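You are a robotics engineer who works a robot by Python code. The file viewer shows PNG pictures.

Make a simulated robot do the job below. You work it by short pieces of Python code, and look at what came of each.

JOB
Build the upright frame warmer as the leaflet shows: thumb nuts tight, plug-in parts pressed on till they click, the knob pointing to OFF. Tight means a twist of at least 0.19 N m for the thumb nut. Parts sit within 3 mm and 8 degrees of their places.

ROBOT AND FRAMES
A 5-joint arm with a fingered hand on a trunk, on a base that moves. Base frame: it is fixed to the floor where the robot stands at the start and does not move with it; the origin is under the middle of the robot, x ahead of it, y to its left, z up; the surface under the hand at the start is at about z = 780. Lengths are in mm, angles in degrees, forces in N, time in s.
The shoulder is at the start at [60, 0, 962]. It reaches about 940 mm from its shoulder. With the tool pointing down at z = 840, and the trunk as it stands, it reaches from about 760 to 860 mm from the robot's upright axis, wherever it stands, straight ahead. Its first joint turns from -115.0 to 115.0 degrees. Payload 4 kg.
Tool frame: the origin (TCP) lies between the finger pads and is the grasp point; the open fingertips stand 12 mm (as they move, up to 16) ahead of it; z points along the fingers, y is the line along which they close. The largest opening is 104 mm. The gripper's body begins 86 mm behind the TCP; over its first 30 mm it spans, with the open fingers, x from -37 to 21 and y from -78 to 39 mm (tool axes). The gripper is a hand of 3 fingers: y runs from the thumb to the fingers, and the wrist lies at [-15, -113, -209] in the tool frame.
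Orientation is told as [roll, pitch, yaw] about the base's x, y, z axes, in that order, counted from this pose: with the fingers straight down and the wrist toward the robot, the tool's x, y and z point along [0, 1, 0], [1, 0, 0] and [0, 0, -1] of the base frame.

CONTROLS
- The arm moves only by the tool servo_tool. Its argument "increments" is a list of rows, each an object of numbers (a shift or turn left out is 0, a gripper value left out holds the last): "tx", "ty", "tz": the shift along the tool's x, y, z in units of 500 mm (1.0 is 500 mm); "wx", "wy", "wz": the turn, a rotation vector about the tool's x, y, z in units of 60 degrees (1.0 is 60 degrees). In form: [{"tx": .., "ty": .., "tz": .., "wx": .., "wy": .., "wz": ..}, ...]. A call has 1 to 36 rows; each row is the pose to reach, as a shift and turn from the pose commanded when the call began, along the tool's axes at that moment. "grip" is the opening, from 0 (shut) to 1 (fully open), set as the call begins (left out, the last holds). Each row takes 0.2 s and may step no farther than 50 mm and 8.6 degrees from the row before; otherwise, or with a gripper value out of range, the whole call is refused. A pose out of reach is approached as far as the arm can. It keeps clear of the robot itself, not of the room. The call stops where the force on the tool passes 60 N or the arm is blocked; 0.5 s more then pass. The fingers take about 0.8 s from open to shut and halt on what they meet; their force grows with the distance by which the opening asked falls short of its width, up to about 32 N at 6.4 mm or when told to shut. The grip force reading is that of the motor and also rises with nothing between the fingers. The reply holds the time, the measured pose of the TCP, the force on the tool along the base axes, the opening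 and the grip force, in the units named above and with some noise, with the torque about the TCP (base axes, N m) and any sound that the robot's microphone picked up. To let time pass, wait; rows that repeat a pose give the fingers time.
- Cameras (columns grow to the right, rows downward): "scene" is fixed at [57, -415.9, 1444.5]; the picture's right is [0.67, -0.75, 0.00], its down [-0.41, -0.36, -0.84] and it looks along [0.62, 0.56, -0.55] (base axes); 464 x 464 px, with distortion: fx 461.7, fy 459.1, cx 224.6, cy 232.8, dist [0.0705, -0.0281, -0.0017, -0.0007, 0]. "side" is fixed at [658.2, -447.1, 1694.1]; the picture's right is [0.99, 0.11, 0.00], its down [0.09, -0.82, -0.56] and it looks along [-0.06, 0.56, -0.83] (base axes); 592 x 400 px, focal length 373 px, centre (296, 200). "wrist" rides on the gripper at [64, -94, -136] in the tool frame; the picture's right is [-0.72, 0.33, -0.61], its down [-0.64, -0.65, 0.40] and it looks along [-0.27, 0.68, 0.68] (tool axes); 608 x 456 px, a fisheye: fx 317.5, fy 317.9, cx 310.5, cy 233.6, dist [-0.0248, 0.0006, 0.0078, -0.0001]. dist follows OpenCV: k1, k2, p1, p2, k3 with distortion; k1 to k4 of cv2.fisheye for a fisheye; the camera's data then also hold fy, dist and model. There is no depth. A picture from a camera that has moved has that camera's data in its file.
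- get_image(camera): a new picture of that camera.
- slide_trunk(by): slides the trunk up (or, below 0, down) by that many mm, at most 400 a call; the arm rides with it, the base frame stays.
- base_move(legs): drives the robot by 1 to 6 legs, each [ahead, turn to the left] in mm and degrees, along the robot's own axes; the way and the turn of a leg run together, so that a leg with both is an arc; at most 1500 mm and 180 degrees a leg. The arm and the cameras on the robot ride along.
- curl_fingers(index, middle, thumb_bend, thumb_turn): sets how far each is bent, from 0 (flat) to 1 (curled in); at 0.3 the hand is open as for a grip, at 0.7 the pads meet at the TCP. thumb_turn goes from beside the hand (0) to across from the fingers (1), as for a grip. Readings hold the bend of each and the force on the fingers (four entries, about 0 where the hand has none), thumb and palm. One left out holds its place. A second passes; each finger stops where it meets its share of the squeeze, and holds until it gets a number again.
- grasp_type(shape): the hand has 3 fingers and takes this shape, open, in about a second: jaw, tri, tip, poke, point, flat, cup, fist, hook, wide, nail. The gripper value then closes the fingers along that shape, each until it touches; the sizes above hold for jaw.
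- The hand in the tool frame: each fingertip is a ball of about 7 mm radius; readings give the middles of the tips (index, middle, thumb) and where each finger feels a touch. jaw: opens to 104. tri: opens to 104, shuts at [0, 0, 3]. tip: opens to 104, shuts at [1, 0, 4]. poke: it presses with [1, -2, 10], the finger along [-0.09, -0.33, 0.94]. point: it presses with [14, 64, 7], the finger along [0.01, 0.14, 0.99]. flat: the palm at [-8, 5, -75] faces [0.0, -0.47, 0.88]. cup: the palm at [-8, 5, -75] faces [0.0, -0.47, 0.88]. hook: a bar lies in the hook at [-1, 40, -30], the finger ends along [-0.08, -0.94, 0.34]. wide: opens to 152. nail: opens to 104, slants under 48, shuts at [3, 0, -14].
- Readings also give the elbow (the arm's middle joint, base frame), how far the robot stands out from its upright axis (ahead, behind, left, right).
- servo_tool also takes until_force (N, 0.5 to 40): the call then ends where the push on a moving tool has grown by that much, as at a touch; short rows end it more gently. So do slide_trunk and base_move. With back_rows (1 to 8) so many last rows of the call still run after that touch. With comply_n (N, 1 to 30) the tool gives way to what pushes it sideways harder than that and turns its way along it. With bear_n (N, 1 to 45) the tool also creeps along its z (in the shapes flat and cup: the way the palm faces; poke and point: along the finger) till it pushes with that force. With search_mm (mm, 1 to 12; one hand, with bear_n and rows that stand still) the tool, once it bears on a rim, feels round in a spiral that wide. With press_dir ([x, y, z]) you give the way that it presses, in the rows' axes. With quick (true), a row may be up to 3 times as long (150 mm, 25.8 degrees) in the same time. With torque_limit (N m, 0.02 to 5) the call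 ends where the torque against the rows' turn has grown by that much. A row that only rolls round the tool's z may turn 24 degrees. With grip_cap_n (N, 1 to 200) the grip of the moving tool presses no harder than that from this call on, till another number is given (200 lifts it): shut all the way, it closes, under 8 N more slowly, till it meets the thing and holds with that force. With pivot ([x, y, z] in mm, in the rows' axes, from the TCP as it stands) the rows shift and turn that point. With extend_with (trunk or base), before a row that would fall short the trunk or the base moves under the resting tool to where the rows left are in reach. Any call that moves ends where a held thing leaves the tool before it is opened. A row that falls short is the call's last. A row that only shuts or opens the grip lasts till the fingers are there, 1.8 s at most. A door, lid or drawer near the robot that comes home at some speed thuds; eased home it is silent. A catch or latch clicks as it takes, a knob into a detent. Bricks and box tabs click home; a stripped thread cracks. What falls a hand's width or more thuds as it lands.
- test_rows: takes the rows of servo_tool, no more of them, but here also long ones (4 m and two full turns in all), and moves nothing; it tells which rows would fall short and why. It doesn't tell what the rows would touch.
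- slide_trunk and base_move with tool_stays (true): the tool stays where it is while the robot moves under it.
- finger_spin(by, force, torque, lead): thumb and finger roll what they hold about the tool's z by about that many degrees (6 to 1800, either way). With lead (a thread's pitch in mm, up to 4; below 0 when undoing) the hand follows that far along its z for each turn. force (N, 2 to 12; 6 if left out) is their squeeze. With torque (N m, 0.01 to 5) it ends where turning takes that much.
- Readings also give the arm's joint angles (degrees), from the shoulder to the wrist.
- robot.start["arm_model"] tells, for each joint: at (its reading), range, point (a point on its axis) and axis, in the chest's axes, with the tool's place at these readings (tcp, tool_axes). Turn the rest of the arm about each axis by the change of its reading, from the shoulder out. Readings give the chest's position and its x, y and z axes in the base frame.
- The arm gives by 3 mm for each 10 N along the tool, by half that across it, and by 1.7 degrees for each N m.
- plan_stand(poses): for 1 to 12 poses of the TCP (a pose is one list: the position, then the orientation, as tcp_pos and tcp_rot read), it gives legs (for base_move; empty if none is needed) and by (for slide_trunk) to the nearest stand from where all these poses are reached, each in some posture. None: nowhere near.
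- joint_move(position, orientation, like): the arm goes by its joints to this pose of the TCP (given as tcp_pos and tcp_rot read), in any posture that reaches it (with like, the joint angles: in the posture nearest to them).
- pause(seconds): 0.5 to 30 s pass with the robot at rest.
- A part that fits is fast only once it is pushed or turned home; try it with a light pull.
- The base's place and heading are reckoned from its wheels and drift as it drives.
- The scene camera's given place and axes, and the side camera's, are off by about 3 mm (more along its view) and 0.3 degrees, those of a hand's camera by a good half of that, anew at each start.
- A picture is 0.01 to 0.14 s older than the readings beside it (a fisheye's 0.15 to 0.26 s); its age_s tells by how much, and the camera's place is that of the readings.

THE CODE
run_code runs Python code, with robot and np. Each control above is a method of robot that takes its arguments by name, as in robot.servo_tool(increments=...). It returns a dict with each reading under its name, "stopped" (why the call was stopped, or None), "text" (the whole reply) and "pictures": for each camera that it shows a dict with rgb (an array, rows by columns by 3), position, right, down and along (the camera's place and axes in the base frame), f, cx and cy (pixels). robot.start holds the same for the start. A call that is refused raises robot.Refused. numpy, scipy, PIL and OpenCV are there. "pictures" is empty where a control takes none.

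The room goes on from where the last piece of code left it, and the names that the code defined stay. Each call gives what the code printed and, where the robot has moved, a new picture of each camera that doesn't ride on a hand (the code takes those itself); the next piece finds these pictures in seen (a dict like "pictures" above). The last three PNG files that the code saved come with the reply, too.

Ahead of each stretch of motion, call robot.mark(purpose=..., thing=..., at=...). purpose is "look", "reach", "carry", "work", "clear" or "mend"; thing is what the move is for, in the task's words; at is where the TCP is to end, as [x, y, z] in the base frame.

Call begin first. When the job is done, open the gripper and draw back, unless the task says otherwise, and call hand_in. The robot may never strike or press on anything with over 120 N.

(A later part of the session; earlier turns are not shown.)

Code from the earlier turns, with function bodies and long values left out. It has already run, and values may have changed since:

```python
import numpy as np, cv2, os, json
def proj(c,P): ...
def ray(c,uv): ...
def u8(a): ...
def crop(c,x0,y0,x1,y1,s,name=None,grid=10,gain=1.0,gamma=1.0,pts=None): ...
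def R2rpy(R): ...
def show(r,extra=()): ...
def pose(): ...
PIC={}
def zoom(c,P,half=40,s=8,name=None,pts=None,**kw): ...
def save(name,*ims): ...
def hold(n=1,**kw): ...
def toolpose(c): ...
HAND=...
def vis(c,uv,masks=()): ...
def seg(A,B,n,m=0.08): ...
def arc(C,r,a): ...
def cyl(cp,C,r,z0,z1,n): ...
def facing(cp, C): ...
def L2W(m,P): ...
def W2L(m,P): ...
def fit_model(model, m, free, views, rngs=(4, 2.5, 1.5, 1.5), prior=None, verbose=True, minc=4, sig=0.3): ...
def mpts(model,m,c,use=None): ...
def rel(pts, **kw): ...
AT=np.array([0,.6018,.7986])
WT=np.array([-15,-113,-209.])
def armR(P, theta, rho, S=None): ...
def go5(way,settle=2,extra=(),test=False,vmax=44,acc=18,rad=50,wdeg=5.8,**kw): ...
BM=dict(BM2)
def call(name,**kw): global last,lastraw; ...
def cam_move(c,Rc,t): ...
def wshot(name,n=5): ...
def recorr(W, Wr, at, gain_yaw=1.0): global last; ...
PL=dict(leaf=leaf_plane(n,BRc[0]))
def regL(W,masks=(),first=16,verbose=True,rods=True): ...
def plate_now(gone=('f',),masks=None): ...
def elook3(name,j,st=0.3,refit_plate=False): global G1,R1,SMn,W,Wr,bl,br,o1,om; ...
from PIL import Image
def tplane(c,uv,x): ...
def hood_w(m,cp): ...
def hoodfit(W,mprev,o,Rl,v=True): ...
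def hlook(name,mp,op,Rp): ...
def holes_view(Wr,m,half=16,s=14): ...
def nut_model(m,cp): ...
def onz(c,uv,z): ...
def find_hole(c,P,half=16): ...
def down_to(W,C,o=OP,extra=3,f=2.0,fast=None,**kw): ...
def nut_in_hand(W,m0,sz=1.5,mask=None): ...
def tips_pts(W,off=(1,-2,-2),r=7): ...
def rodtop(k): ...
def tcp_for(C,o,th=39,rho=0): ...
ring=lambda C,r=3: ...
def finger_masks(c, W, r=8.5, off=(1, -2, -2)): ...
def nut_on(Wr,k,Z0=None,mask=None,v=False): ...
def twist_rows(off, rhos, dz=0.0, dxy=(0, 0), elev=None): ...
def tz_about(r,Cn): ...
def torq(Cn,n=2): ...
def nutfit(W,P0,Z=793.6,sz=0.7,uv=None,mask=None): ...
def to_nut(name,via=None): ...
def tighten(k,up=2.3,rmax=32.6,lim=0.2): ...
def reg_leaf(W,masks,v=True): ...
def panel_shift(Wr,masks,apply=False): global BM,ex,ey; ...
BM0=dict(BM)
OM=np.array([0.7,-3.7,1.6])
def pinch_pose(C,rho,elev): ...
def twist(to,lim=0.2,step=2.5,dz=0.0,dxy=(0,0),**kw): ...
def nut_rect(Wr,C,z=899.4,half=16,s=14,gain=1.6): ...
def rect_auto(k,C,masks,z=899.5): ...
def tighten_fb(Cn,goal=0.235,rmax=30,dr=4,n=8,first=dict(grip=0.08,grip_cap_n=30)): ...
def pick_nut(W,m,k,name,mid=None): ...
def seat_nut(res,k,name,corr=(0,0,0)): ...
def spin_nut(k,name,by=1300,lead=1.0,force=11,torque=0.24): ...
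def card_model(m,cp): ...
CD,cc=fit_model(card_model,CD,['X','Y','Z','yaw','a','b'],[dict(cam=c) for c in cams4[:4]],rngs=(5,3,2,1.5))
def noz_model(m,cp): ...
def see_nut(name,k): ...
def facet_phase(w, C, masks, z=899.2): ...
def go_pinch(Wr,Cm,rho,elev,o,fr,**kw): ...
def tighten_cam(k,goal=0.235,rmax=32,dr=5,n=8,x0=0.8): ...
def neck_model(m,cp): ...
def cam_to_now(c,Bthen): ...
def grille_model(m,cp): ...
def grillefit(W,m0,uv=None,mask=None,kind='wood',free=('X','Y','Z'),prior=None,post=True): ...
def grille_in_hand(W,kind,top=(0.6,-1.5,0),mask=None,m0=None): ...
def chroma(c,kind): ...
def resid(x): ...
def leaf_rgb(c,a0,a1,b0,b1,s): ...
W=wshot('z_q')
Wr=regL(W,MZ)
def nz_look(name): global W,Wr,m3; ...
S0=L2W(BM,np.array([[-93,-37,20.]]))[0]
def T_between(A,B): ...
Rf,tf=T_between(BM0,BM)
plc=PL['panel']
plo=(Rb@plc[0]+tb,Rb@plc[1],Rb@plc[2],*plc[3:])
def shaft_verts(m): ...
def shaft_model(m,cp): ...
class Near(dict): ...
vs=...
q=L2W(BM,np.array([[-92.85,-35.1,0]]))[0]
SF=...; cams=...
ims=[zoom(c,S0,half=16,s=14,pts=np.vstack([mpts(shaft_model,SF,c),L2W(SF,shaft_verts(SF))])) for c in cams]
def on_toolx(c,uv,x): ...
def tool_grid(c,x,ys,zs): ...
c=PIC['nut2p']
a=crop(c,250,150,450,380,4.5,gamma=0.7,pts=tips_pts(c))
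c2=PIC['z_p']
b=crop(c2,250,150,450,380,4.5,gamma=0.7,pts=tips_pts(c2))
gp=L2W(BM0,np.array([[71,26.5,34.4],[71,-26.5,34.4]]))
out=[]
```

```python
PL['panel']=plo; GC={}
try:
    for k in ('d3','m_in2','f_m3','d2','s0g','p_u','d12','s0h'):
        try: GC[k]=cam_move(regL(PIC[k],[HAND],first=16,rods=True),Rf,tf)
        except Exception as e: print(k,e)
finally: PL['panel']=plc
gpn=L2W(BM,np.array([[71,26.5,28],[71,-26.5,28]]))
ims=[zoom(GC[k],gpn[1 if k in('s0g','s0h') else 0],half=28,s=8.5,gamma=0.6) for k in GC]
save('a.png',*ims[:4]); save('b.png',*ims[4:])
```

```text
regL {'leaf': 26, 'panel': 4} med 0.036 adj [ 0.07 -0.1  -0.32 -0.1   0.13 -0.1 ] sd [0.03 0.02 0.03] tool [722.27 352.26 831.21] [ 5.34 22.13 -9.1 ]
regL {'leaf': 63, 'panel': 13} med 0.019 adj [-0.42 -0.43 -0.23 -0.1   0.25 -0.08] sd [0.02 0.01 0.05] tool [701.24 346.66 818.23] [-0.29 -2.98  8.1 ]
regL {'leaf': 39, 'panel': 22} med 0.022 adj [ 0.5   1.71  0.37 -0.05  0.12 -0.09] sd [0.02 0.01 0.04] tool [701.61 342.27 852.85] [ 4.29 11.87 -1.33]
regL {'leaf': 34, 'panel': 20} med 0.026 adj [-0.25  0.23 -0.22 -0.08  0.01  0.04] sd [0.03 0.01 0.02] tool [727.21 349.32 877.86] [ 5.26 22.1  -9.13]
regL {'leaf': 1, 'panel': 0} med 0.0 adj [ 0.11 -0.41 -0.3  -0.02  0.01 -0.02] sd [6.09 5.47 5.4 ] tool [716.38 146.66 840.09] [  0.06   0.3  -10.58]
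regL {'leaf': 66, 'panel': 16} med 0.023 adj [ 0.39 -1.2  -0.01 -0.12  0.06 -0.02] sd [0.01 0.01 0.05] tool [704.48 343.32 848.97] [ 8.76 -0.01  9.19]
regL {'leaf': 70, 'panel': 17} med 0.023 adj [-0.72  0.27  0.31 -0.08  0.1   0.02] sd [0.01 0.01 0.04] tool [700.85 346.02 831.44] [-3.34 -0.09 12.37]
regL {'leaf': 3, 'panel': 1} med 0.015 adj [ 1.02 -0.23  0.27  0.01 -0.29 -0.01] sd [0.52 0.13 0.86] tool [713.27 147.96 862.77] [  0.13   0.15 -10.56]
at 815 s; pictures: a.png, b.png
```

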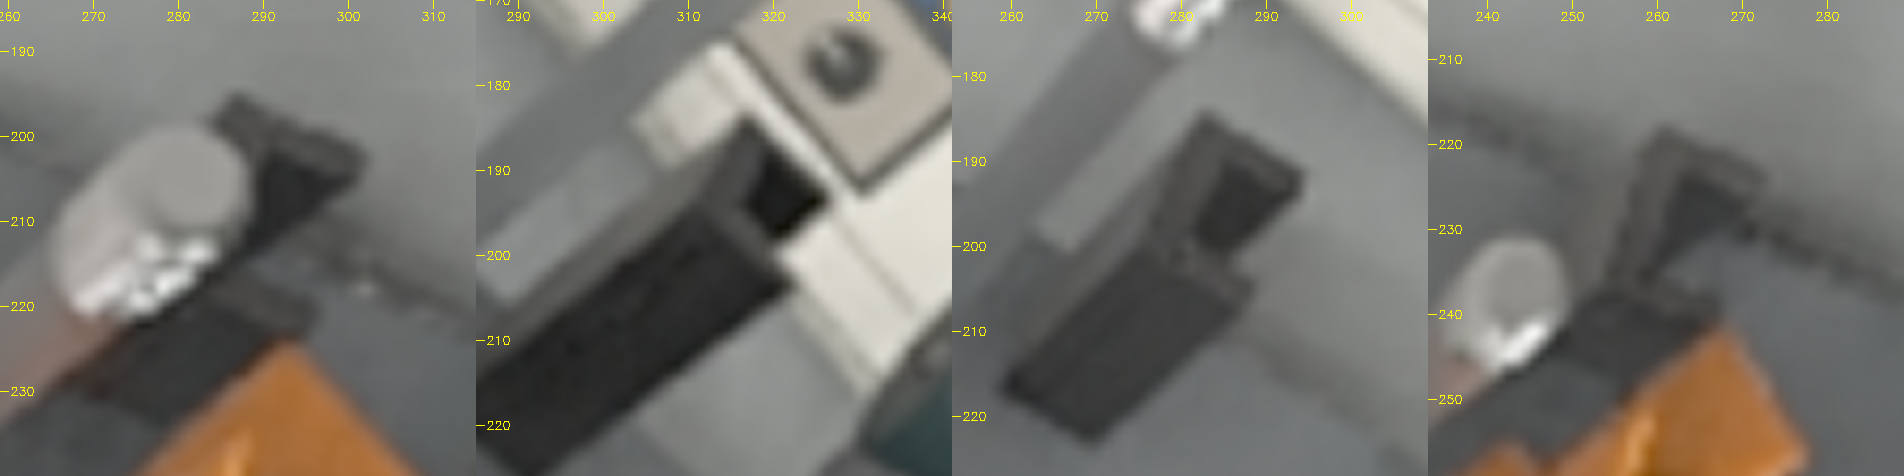

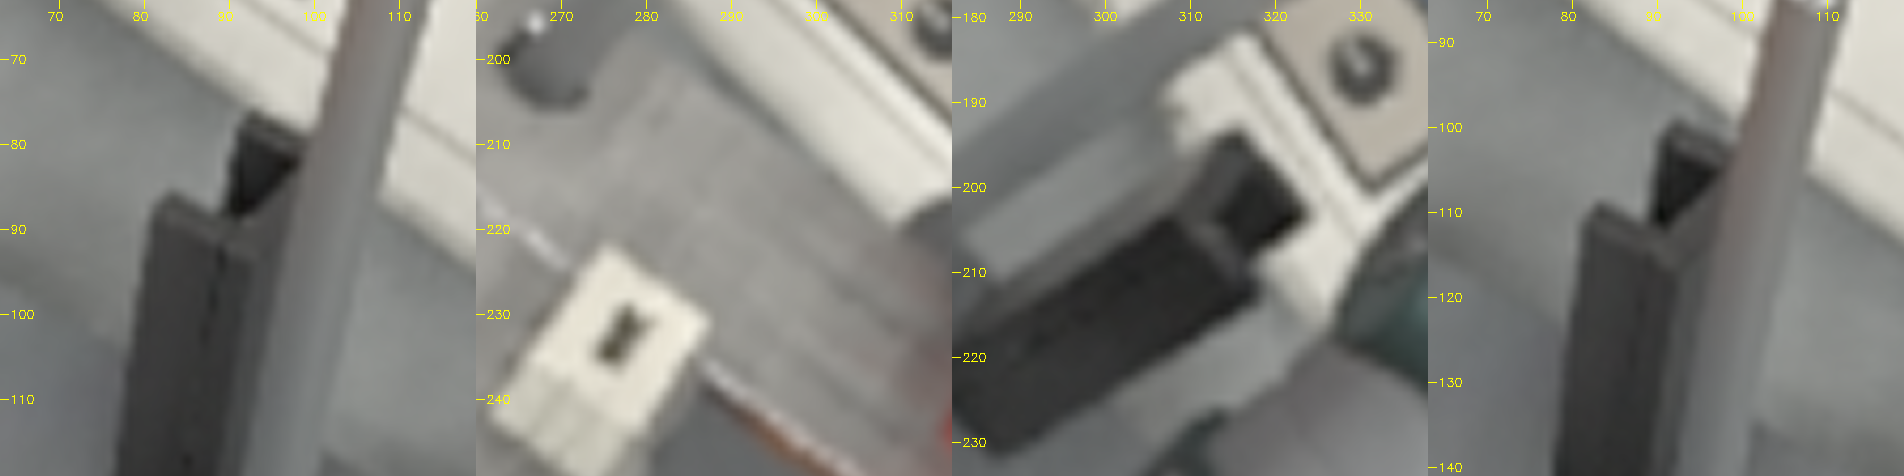

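```python
def guide_model(m,cp):
    E={}; gh=m['gh']
    for s,nm in ((1,'L'),(-1,'R')):
        y0,y1,yi=s*m['gy0'],s*m['gy1'],s*m['gyi']; x0,x1,a,b=m['gx0'],m['gx1'],m['sx0'],m['sx1']
        E[nm+'fb']=seg((x0,y0,0),(x0,y1,0),4,0.2); E[nm+'ft']=seg((x0,y0,gh),(x0,y1,gh),5,0.15); E[nm+'bt']=seg((x1,y0,gh),(x1,y1,gh),5,0.15)
        E[nm+'sb']=seg((b,y0,gh),(b,yi,gh),4,0.2); E[nm+'sf']=seg((a,y0,gh),(a,yi,gh),4,0.2); E[nm+'se']=seg((a,yi,gh),(b,yi,gh),4,0.2)
        E[nm+'v1']=seg((x0,y0,4),(x0,y0,gh-2),6); E[nm+'v2']=seg((x0,y1,4),(x0,y1,gh-2),6); E[nm+'v3']=seg((b,y0,gh-6),(b,y0,gh-1),3)
        E[nm+'oe']=seg((x0,y1,gh),(x1,y1,gh),5,0.15)
    return E
GM=dict(BM,sx0=67,sx1=75.5,gyi=28.7)
vs=[dict(cam=GC['m_in2'],use=('Lft','Lbt','Lsb','Lsf','Lse','Lv','Lfb'),st=0.1,sr=0.01),dict(cam=GC['f_m3'],use=('L',),st=0.1,sr=0.01),dict(cam=GC['d12'],use=('Lft','Lbt','Lsb','Lsf','Lse','Lv','Lfb'),st=0.1,sr=0.01),
    dict(cam=GC['d2'],use=('Lft','Lbt','Lsb','Lsf','Lse','Loe','Lv3'),st=0.1,sr=0.01),dict(cam=GC['d3'],use=('Lbt','Lsb','Lv3','Lft'),st=0.1,sr=0.01)]
GM,cams=fit_model(guide_model,GM,['gx0','gx1','sx0','sx1','gy0','gy1','gyi','gh'],vs,rngs=(1.5,1.2,1.0),minc=3)
ims=[zoom(c,gpn[0]+[0,0,3],half=18,s=13,gamma=0.55,pts=mpts(guide_model,GM,c)) for c in cams]
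save('a.png',*ims[:4])
```

```text
{'gx0': '63.97±0.14', 'gx1': '78.70±0.19', 'sx0': '66.87±0.27', 'sx1': '75.82±0.18', 'gy0': '21.25±0.11', 'gy1': '31.89±0.12', 'gyi': '28.36±0.14', 'gh': '34.25±0.21'}
  view n 36 med 0.15 adj [-0.    0.03 -0.01 -0.    0.    0.  ]
  view n 44 med 0.1 adj [ 0.01 -0.01  0.01 -0.   -0.   -0.  ]
  view n 34 med 0.11 adj [-0.02  0.02 -0.02  0.    0.    0.  ]
  view n 28 med 0.14 adj [ 0.02 -0.04  0.01 -0.   -0.   -0.  ]
  view n 16 med 0.17 adj [-0.01 -0.01 -0.   -0.    0.   -0.  ]
at 815 s; pictures: a.png
```

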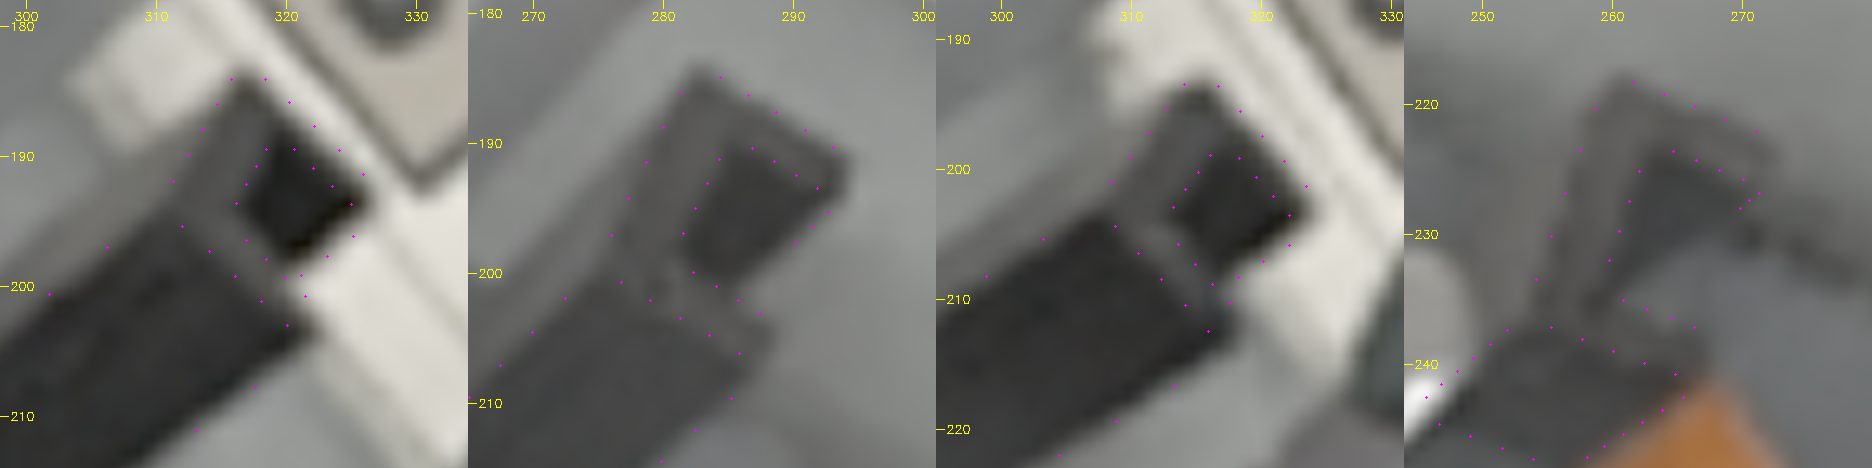

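```python
def knob_model(m,cp):
    E={}; f=facing(cp,(0,0)); h,r=m['h'],m['r']
    E['top_far']=arc([0,0,h],r,f+180+np.arange(-80,81,10)); E['top_near']=arc([0,0,h],r,f+np.arange(-70,71,14)); E['bot']=arc([0,0,0],r,f+np.arange(-80,81,10))
    for j,e in enumerate(cyl(cp,(0,0),r,1.5,h-1.5,4)): E['side%d'%j]=e
    z=h+m['ph']
    E['p0']=seg((m['pw'],m['p0'],z),(m['pw'],m['p1'],z),7,0.12); E['p1']=seg((-m['pw'],m['p0'],z),(-m['pw'],m['p1'],z),7,0.12)
    E['p2']=seg((-m['pw'],m['p0'],z),(m['pw'],m['p0'],z),2,0.3); E['p3']=seg((-m['pw'],m['p1'],z),(m['pw'],m['p1'],z),2,0.3)
    return E
ks=[k for k,cc in PIC.items() if cc.get('model')=='fisheye' and np.linalg.norm(np.array([672,-150,800])-cc['position'])<290 and np.dot(np.array([672,-150,800])-cc['position'],cc['along'])>0 and vis(cc,proj(cc,np.array([[672,-150,800.]])),[])[0]]
print(ks)
ims=[zoom(PIC[k],[672,-150,797],half=30,s=5.4,gamma=0.6) for k in ks]
for i in range(0,min(len(ims),18),6): save('abc'[i//6]+'.png',*ims[i:i+6])
cd=globals().get('cd2'); 
for uv in ((272,108),(218,107),(108,80),(255,100),(35,285),(245,395)): print(uv,onz(cd,uv,0).round(0))
```

```text
['m_hover', 'm_low', 'm_grip', 'f_hover', 'f_low2', 'f_grip', 'f_grip2', 'f_lift', 'f_lift2', 'n1l', 'n1g', 'nut2h', 'nut3h', 'g_h', 'g_l', 'g_g', 'g_c']
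(272, 108) [ 294. 1418.    0.]
(218, 107) [ -64. 1390.    0.]
(108, 80) [-899. 1584.    0.]
(255, 100) [ 169. 1484.    0.]
(35, 285) [-654.   82.    0.]
(245, 395) [ 426. -274.    0.]
at 815 s; pictures: a.png, b.png, c.png
```

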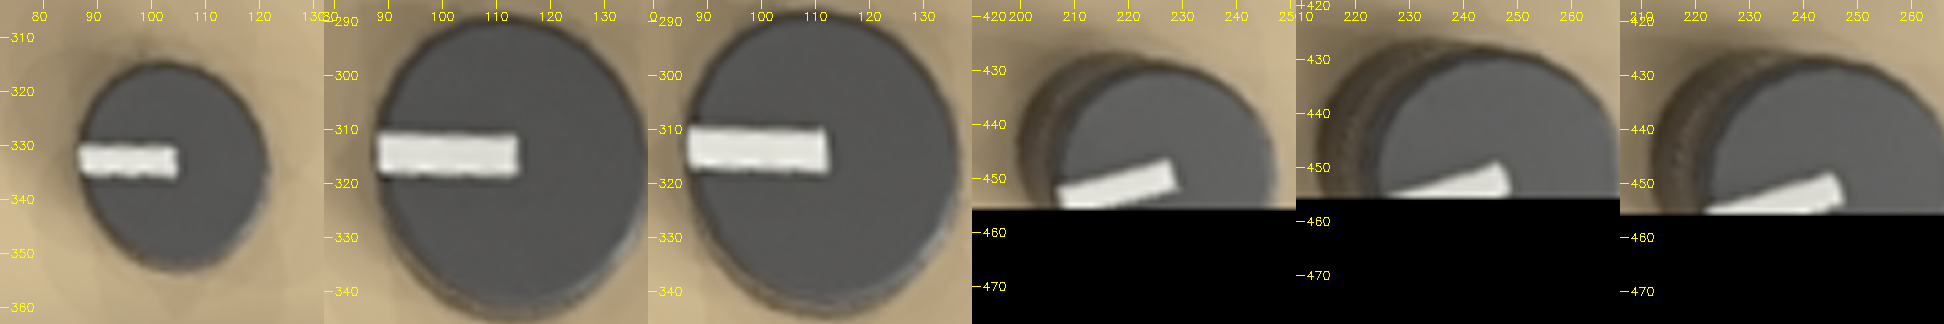

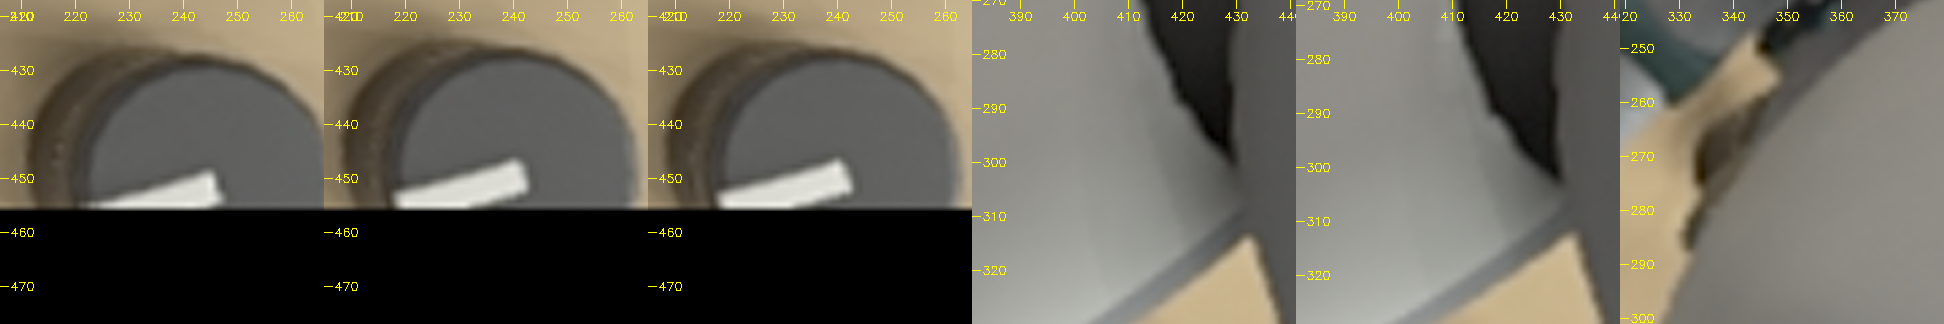

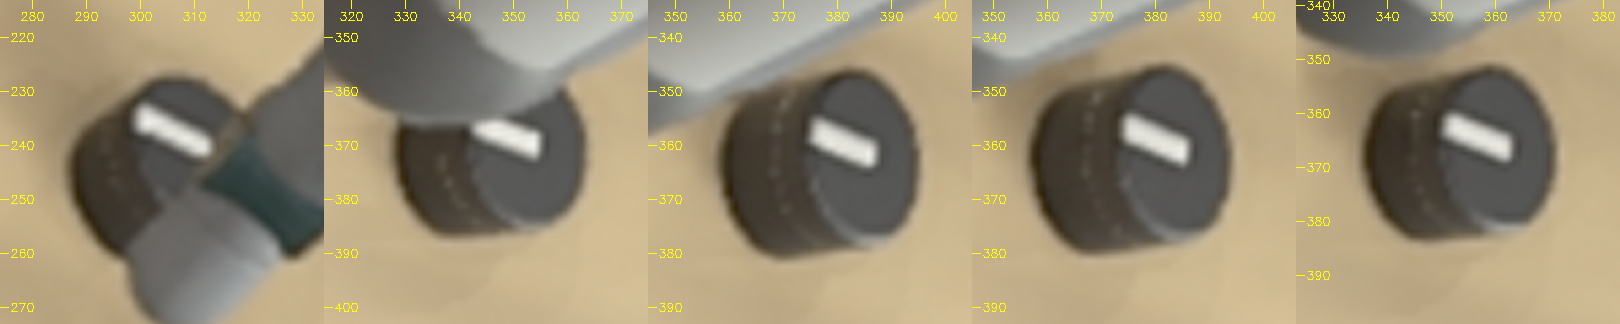

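```python
q=onz(PIC['g_l'],(385,362),805); print(q)
KN=dict(X=q[0],Y=q[1],Z=788.9,yaw=-2.6,r=11.8,h=16,ph=0.4,pw=1.5,p0=-0.5,p1=11.3)
vs=[dict(cam=PIC['g_l'],st=0.3,sr=0.02),dict(cam=PIC['g_g'],st=1.5,sr=0.05),dict(cam=PIC['g_c'],st=1.5,sr=0.05)]
for k,uv in (('m_low',(113.3,315)),('m_hover',(104.3,333.5))):
    q2=onz(PIC[k],uv,805); vs.append(dict(cam=PIC[k],use=('top','p'),st=2,sr=0.05,adj=np.r_[q-q2,0,0,0]))
KN,cams=fit_model(knob_model,KN,['X','Y','yaw','r','h','pw','p0','p1'],vs,rngs=(3,2,1.5,1.2))
ims=[zoom(c,[KN['X'],KN['Y'],799],half=32,s=6,gamma=0.6,pts=mpts(knob_model,KN,c)) for c in cams]; save('a.png',*ims)
```

```text
[ 672.24134737 -150.96006166  805.        ]
{'X': '672.83±0.33', 'Y': '-151.84±0.44', 'yaw': '-4.26±0.69', 'r': '12.30±0.07', 'h': '15.10±0.18', 'pw': '1.62±0.06', 'p0': '-0.26±0.19', 'p1': '11.60±0.22'}
  view n 65 med 0.17 adj [ 0.    0.11 -0.12  0.   -0.   -0.  ]
  view n 64 med 0.12 adj [-0.37 -1.08  1.22 -0.   -0.    0.  ]
  view n 63 med 0.12 adj [-1.46 -0.66  1.22 -0.    0.   -0.  ]
  view n 42 med 0.1 adj [ 1.83 -0.42 -0.17 -0.   -0.   -0.  ]
  view n 42 med 0.14 adj [ 1.37 -1.3  -1.27 -0.   -0.   -0.  ]
at 815 s; pictures: a.png
```

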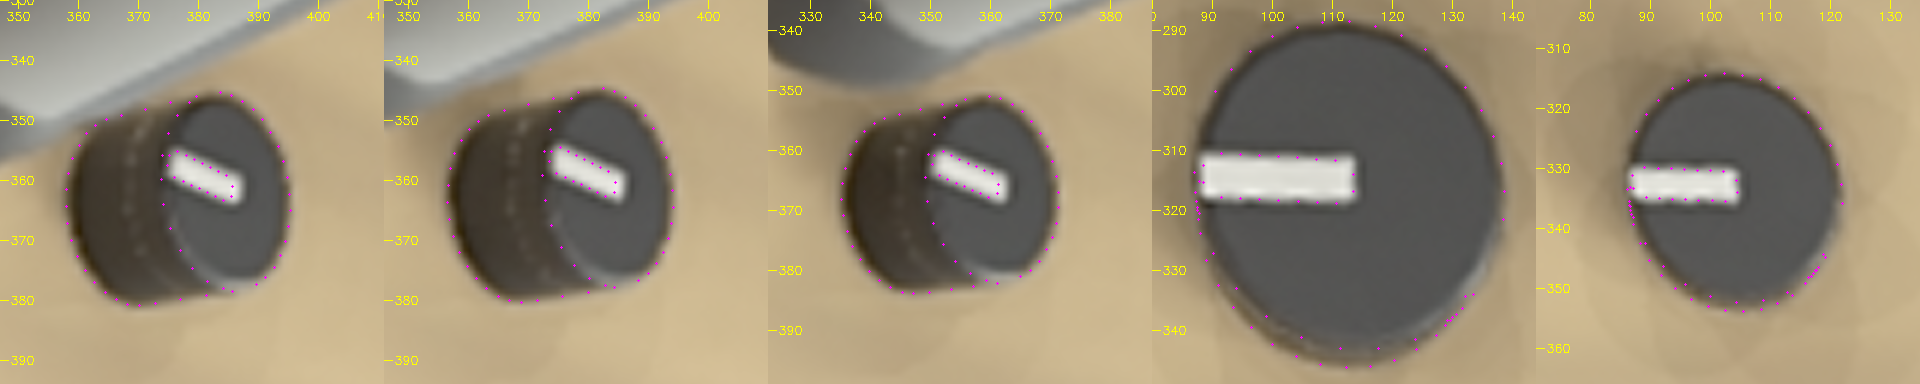

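```python
def knob_model(m,cp):
    E={}; f=facing(cp,(0,0)); h,r,rt=m['h'],m['r'],m['rt']
    E['top_far']=arc([0,0,h],rt,f+180+np.arange(-60,61,10)); E['top_near']=arc([0,0,h],rt,f+np.arange(-70,71,14)); E['bot']=arc([0,0,0],r,f+np.arange(-80,81,10))
    for j,e in enumerate(cyl(cp,(0,0),r,1.5,h-3,4)): E['side%d'%j]=e
    z=h+m['ph']
    E['p0']=seg((m['pw'],m['p0'],z),(m['pw'],m['p1'],z),7,0.12); E['p1']=seg((-m['pw'],m['p0'],z),(-m['pw'],m['p1'],z),7,0.12)
    E['p2']=seg((-m['pw'],m['p0'],z),(m['pw'],m['p0'],z),2,0.3); E['p3']=seg((-m['pw'],m['p1'],z),(m['pw'],m['p1'],z),2,0.3)
    return E
KN=dict(KN,rt=11.6,h=15.8)
vs=[dict(cam=c,st=0.7,sr=0.03) for c in cams[:3]]+[dict(cam=c,st=1,sr=0.03,use=('p',)) for c in cams[3:]]
KN,cams2=fit_model(knob_model,KN,['X','Y','yaw','r','rt','h','ph','pw','p0','p1'],vs,rngs=(2,1.5,1.2),prior={'p0':(0,0.5)})
ims=[zoom(c,[KN['X'],KN['Y'],799],half=32,s=6,gamma=0.6,pts=mpts(knob_model,KN,c)) for c in cams2]; save('a.png',*ims)
print(OM, AT, WT)
Ck=np.array([KN['X'],KN['Y'],KN['Z']+10.0])
for rho in (30,35,40,45,50):
    w=pinch_pose(Ck,rho,0); R=armR(w[:3],w[3],w[4]); print(rho,np.round(w,1),R2rpy(R).round(1),'tool z',R[:,2].round(2))
```

```text
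{'X': '672.76±0.38', 'Y': '-151.87±0.48', 'yaw': '-2.45±0.99', 'r': '12.26±0.11', 'rt': '11.17±0.10', 'h': '16.10±0.19', 'ph': '0.25±0.28', 'pw': '1.62±0.06', 'p0': '-0.15±0.34', 'p1': '11.85±0.34'}
  view n 65 med 0.13 adj [ 0.07  0.03 -0.01 -0.    0.    0.  ]
  view n 64 med 0.11 adj [ 0.02 -0.06 -0.01 -0.    0.    0.  ]
  view n 61 med 0.08 adj [ 0.02 -0.04 -0.    0.    0.   -0.  ]
  view n 18 med 0.22 adj [-0.13  0.08  0.19  0.   -0.    0.  ]
  view n 18 med 0.09 adj [-0.09  0.07  0.03  0.    0.    0.  ]
[ 0.7 -3.7  1.6] [0.     0.6018 0.7986] [ -15. -113. -209.]
30 [ 674.4 -155.4  799.3   41.    30. ] [ 19.2   0.  -46.9] tool z [ 0.24  0.22 -0.94]
35 [ 674.1 -155.5  799.3   42.6   35. ] [ 22.8   0.  -50.8] tool z [ 0.3   0.25 -0.92]
40 [ 673.8 -155.7  799.2   44.5   40. ] [ 26.8   0.  -54.6] tool z [ 0.37  0.26 -0.89]
45 [ 673.5 -155.8  799.1   46.8   45. ] [ 31.    0.  -58.3] tool z [ 0.44  0.27 -0.86]
50 [ 673.2 -155.8  798.9   49.5   50. ] [ 35.6   0.  -61.8] tool z [ 0.51  0.28 -0.81]
at 815 s; pictures: a.png
```

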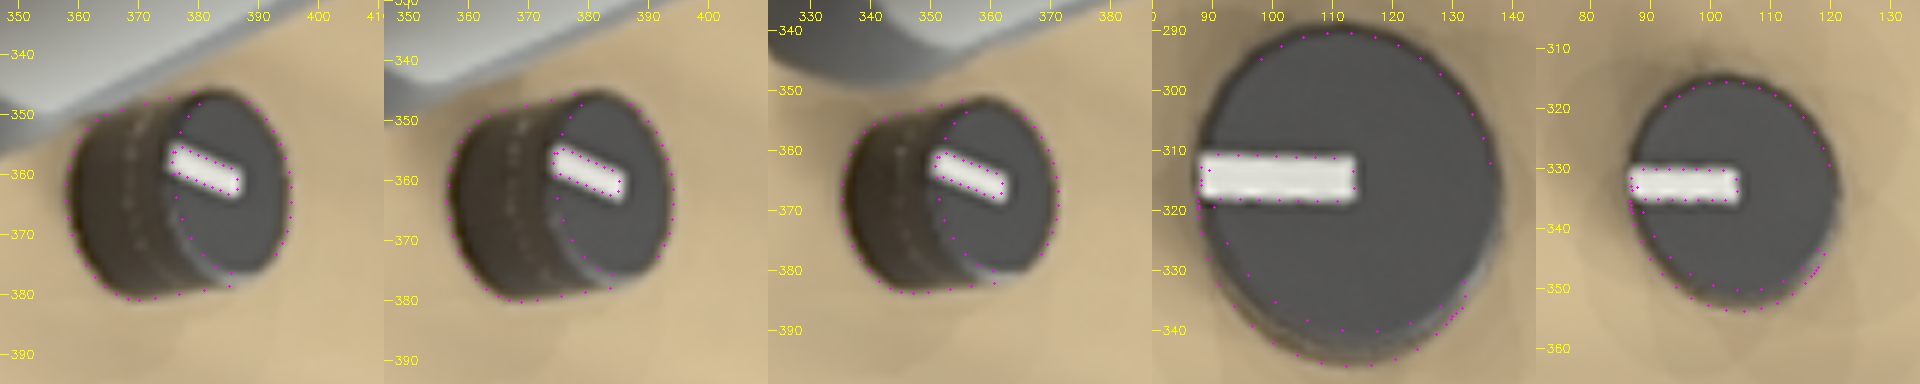

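```python
recorr(W,Wr,pose()[0])
robot.mark(purpose='clear',thing='nozzle',at=[704,300,958])
r=hold(1,grip=0.52)
r=rel([[0,0,9],[-1,-4,23],[-3,-14,32]])
r=call('grasp_type',shape='tip'); show(r)
Ck=np.array([KN['X'],KN['Y'],KN['Z']+9.8]); wk=pinch_pose(Ck,40,0)
robot.mark(purpose='reach',thing='knob',at=[float(x) for x in wk[:3]])
way=[[695,170,955,41,12],[wk[0],wk[1]+15,865,wk[3],wk[4]],[wk[0],wk[1],wk[2]+34,wk[3],wk[4]]]
Q=go5(way,test=True); print(Q.round(0))
r=go5(way,grip=0.4,extra=['fingertips'])
W=wshot('k_h'); Image.fromarray(u8(W['rgb'])).save('b.png')
```

```text
recorr by [0.25 2.33 0.  ] -0.04  total at 700,200: [  3.1 -10.7   0. ] -0.92
stopped=None | time=816.8 | tcp_pos=[710.0, 322.4, 925.1] | tcp_rot=[0.0, -2.6, 24.08] | contact_force=[0.1, 0.6, -0.8] | ft_torque=[-0.03, -0.01, 0.0] | gripper_width=54.4 | grip_force=0.0 | fingertips=[[8.4, 34.2, 3.7], [-8.9, 34.0, 4.2], [-0.5, -34.5, 3.2]] | finger forces=[0.0, 0.0, 0.1, 0.1, 0.0, 0.0]
   > mean force: [0.18, -0.37, -1.34]
   > joints allow a turn about the tool's z of: [0.0, 0.0]
stopped=None | time=817.9 | tcp_pos=[705.5, 309.1, 958.3] | tcp_rot=[-0.6, -2.8, 23.98] | contact_force=[-0.1, 0.0, 0.6] | ft_torque=[-0.02, 0.03, 0.01] | gripper_width=54.2 | grip_force=0.1
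   > joints allow a turn about the tool's z of: [0.0, 0.0]
stopped=None | time=818.8 | tcp_pos=[705.5, 309.0, 958.2] | tcp_rot=[-0.6, -2.8, 23.98] | contact_force=[0.1, 0.0, 0.7] | ft_torque=[-0.04, 0.01, 0.03] | gripper_width=94.1 | grip_force=0.1
17 every row is in reach
fingertips at the last pose, as now bent (base frame): [[717.0, -191.0, 822.0], [657.0, -161.0, 861.0], [647.0, -98.0, 824.0]]
[[ 705.  299.  958.   40.    0.]
 [ 703.  275.  957.   40.    2.]
 [ 700.  238.  957.   40.    6.]
 [ 697.  200.  955.   41.    9.]
 [ 695.  162.  951.   41.   13.]
 [ 692.  125.  942.   42.   16.]
 [ 689.   88.  931.   42.   19.]
 [ 687.   51.  920.   42.   23.]
 [ 684.   14.  910.   43.   26.]
 [ 682.  -23.  899.   43.   29.]
 [ 679.  -60.  888.   44.   33.]
 [ 677.  -97.  878.   44.   36.]
 [ 675. -132.  863.   44.   39.]
 [ 674. -151.  843.   45.   40.]
 [ 674. -156.  833.   45.   40.]]
stopped=None | time=822.6 | tcp_pos=[680.5, -155.1, 824.8] | tcp_rot=[26.4, 0.8, -54.72] | contact_force=[-0.5, 0.0, -0.5] | ft_torque=[0.01, 0.0, -0.01] | gripper_width=41.6 | grip_force=0.0 | fingertips=[[0.3, 27.5, 4.0], [-9.3, -4.4, -47.3], [-0.6, -28.7, 3.0]]
   > mean force: [-0.07, -0.17, -0.35]
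   > joints allow a turn about the tool's z of: [0.0, 0.0]
k_h tool by camera [ 678.9 -153.3  825.3] [ 26.36   0.96 -54.67]
at 823 s; pictures: scene, side, b.png
```

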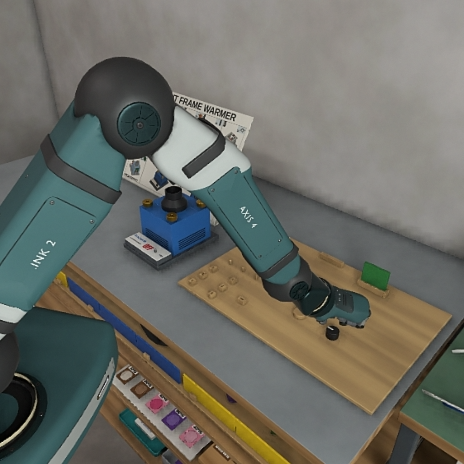

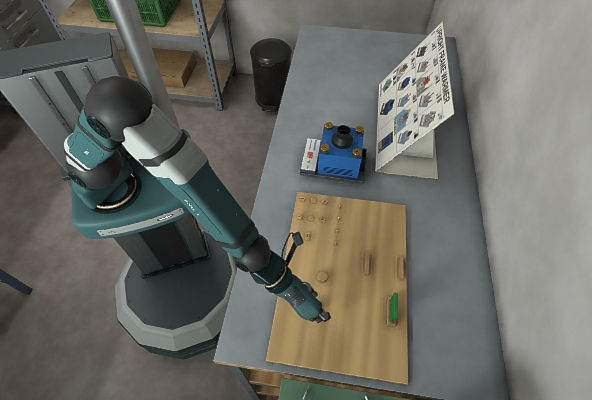

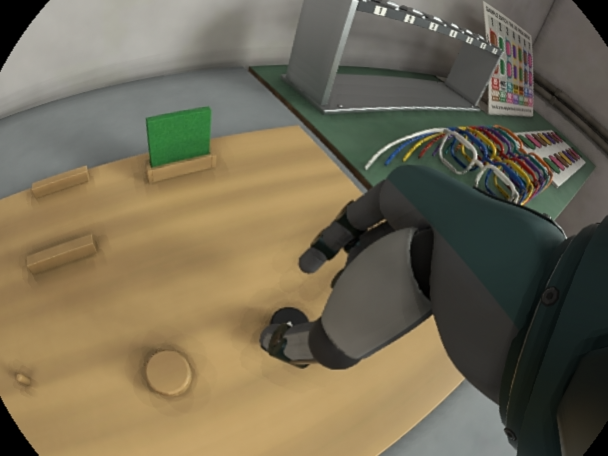

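```python
HK=np.array([[258,342],[264,327],[278,321],[292,325],[318,318],[335,270],[400,225],[608,200],[608,456],[440,315],[345,372],[318,361],[300,365],[280,361],[262,352]])
m,_=fit_model(knob_model,KN,['X','Y'],[dict(cam=W,masks=[HK],skip=('top_near',))],rngs=(5,3,2,1.5))
save('a.png',zoom(W,[m['X'],m['Y'],800],half=45,s=10,gamma=0.6,pts=mpts(knob_model,m,W)),zoom(W,[m['X'],m['Y'],800],half=45,s=10,gamma=0.6))
mc3,_=fit_model(card_model,dict(CD,X=CD['X']-1.5,Y=CD['Y']-2),['X','Y'],[dict(cam=W)],rngs=(6,3,2,1.5))
```

```text
{'X': '671.79±0.19', 'Y': '-148.08±0.15'}
  view n 19 med 0.15 adj [0. 0. 0. 0. 0. 0.]
{'X': '850.93±0.29', 'Y': '-140.62±0.21'}
  view n 31 med 0.13 adj [0. 0. 0. 0. 0. 0.]
at 823 s; pictures: a.png
```

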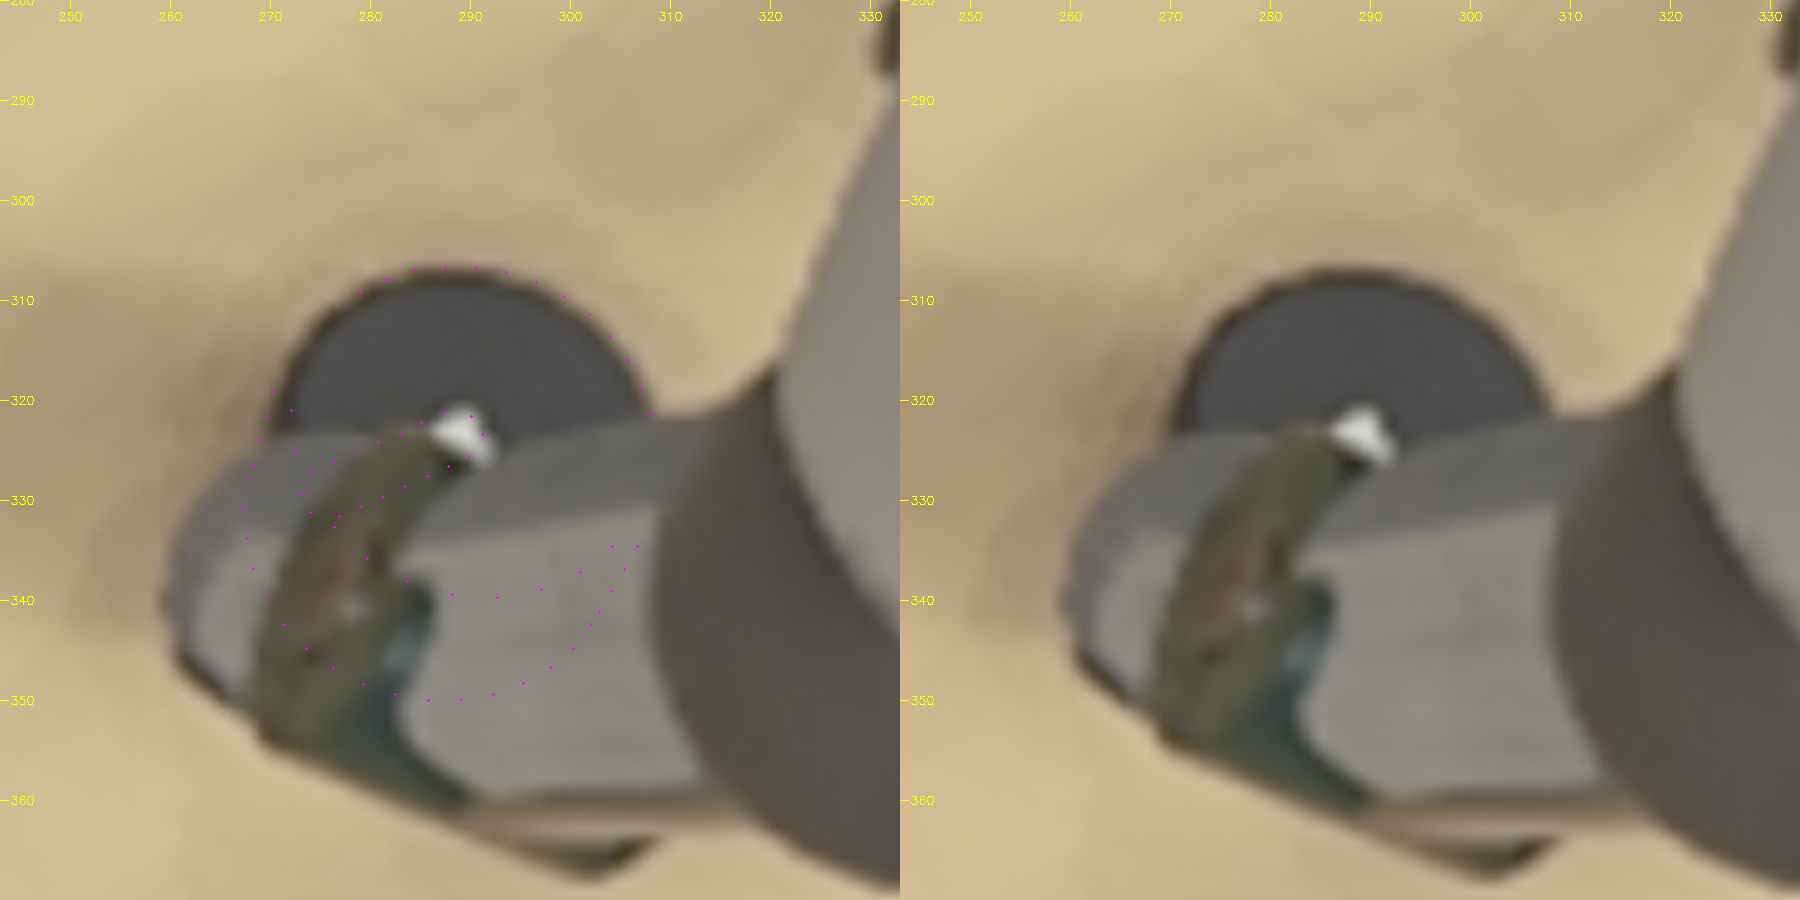

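```python
KNw=m; Ck=np.array([m['X'],m['Y'],m['Z']+10.0])
r=go_pinch(W,Ck,40,1.6,OM,[(0.6,0.15),(1,0.5),(1,0.85),(1,1),(1,1),(1,1)])
W=wshot('k_l')
m,_=fit_model(knob_model,KNw,['X','Y','yaw'],[dict(cam=W,masks=[HK])],rngs=(5,3,2,1.5))
p,R=toolpose(W); Cm=p+R@OM; print('pinch middle',Cm.round(2),'knob - middle in (across, along, up):',np.round([np.dot(np.array([m['X'],m['Y'],0])-Cm*[1,1,0],v) for v in (np.cross([0,0,1],R[:,1]),R[:,1])],2),round(Cm[2]-m['Z'],2))
save('a.png',zoom(W,[m['X'],m['Y'],800],half=55,s=8,gamma=0.6,pts=np.vstack([mpts(knob_model,m,W),tips_pts(W)])),zoom(W,[m['X'],m['Y'],800],half=55,s=8,gamma=0.6))
```

```text
stopped=None | time=823.8 | tcp_pos=[673.6, -153.3, 801.7] | tcp_rot=[27.7, -1.8, -54.62] | contact_force=[-0.4, -0.3, 3.0] | ft_torque=[0.04, 0.07, 0.01] | gripper_width=41.5 | grip_force=0.0 | fingertips=[[0.3, 27.5, 4.0], [-9.3, -4.4, -47.3], [-0.8, -28.0, 3.0]] | finger forces=[0.1, 0.1, 0.0, 0.0, 2.4, 0.0]
   > mean force: [-0.35, -0.51, 2.67]
   > touch: [-, -, [-5.1, -29.3, 11.1]]
   > joints allow a turn about the tool's z of: [0.0, 0.0]
k_l tool by camera [ 673.1 -152.8  801.1] [ 27.67  -1.78 -54.56]
{'X': '671.16±0.12', 'Y': '-148.44±0.10', 'yaw': '-1.15±1.25'}
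  view n 53 med 0.16 adj [0. 0. 0. 0. 0. 0.]
pinch middle [ 672.07 -149.07  799.86] knob - middle in (across, along, up): [-0.37 -1.04] 10.96
at 824 s; pictures: scene, side, a.png
```

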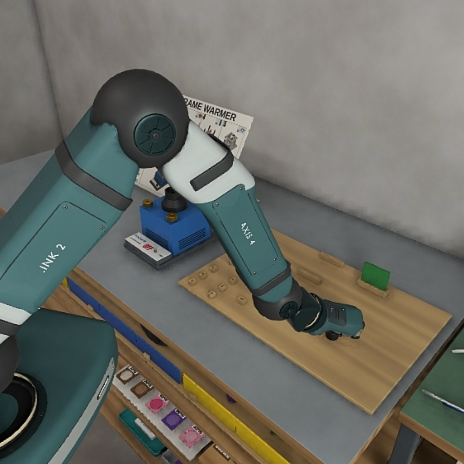

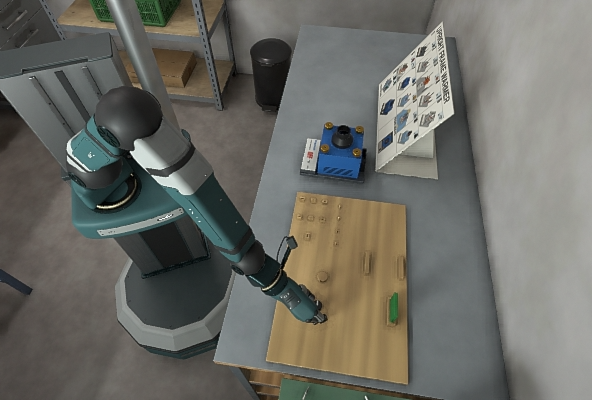

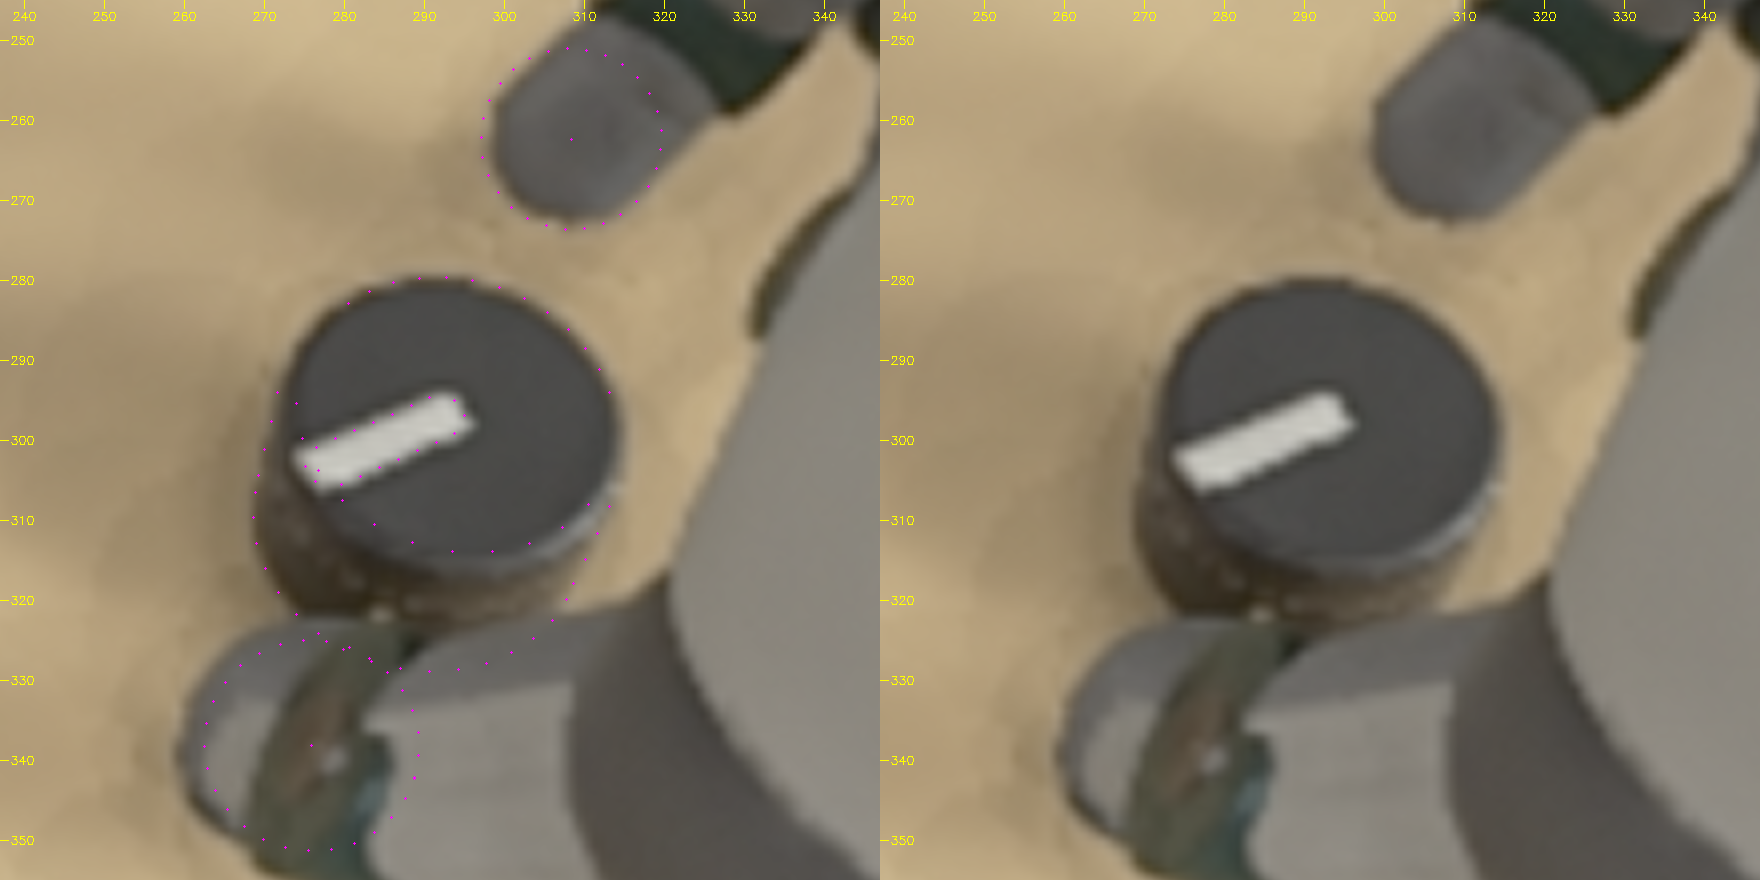

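```python
m,_=fit_model(knob_model,m,['X','Y','Z','yaw'],[dict(cam=W,masks=[HK])],rngs=(2,1.5,1.2),prior={'Z':(790,1.0)})
print('knob - middle in (across, along, up):',np.round([np.dot(np.array([m['X'],m['Y'],0])-Cm*[1,1,0],v) for v in (np.cross([0,0,1],R[:,1]),R[:,1])],2),round(Cm[2]-m['Z'],2))
KNl=m; d=(np.array([m['X'],m['Y'],0])-Cm*[1,1,0])*0.5+[0,0,1.3]
r=rel([d,d,d,d,d,d],grip=0,grip_cap_n=9,extra=['fingertips','finger forces'])
W=wshot('k_g')
HKc=np.array([[263,328],[270,314],[284,308],[296,312],[320,308],[330,280],[316,286],[300,284],[291,278],[296,262],[345,205],[400,160],[608,200],[608,456],[440,315],[345,366],[318,355],[300,355],[280,350],[266,340]])
m,_=fit_model(knob_model,KNl,['X','Y','yaw'],[dict(cam=W,masks=[HKc])],rngs=(4,3,2,1.5))
save('a.png',zoom(W,[m['X'],m['Y'],800],half=55,s=8,gamma=0.6,pts=np.vstack([mpts(knob_model,m,W),tips_pts(W)])),zoom(W,[m['X'],m['Y'],800],half=55,s=8,gamma=0.6))
```

```text
{'X': '670.56±0.33', 'Y': '-147.84±0.35', 'Z': '790.14±0.69', 'yaw': '-1.65±1.19'}
  view n 54 med 0.15 adj [0. 0. 0. 0. 0. 0.]
knob - middle in (across, along, up): [-0.52 -1.87] 9.72
stopped=None | time=825.6 | tcp_pos=[672.8, -153.5, 801.7] | tcp_rot=[27.7, -1.8, -54.62] | contact_force=[0.0, 0.1, 0.4] | ft_torque=[0.03, 0.0, 0.03] | gripper_width=19.9 | grip_force=3.9 | fingertips=[[-0.6, 15.5, 4.4], [-7.9, -2.9, -52.4], [-0.5, -19.4, 2.7]] | finger forces=[3.6, 0.1, 0.0, 0.0, 4.2, 0.1]
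   > mean force: [-0.13, 0.14, 0.85]
   > touch: [[0.2, 11.4, 3.5], -, [-1.0, -15.0, 4.0]]
   > joints allow a turn about the tool's z of: [0.0, 0.0]
k_g tool by camera [ 671.  -152.7  801. ] [ 27.55  -1.78 -54.6 ]
{'X': '670.46±0.15', 'Y': '-149.22±0.13', 'yaw': '0.31±1.42'}
  view n 41 med 0.18 adj [0. 0. 0. 0. 0. 0.]
at 826 s; pictures: scene, side, a.png
```

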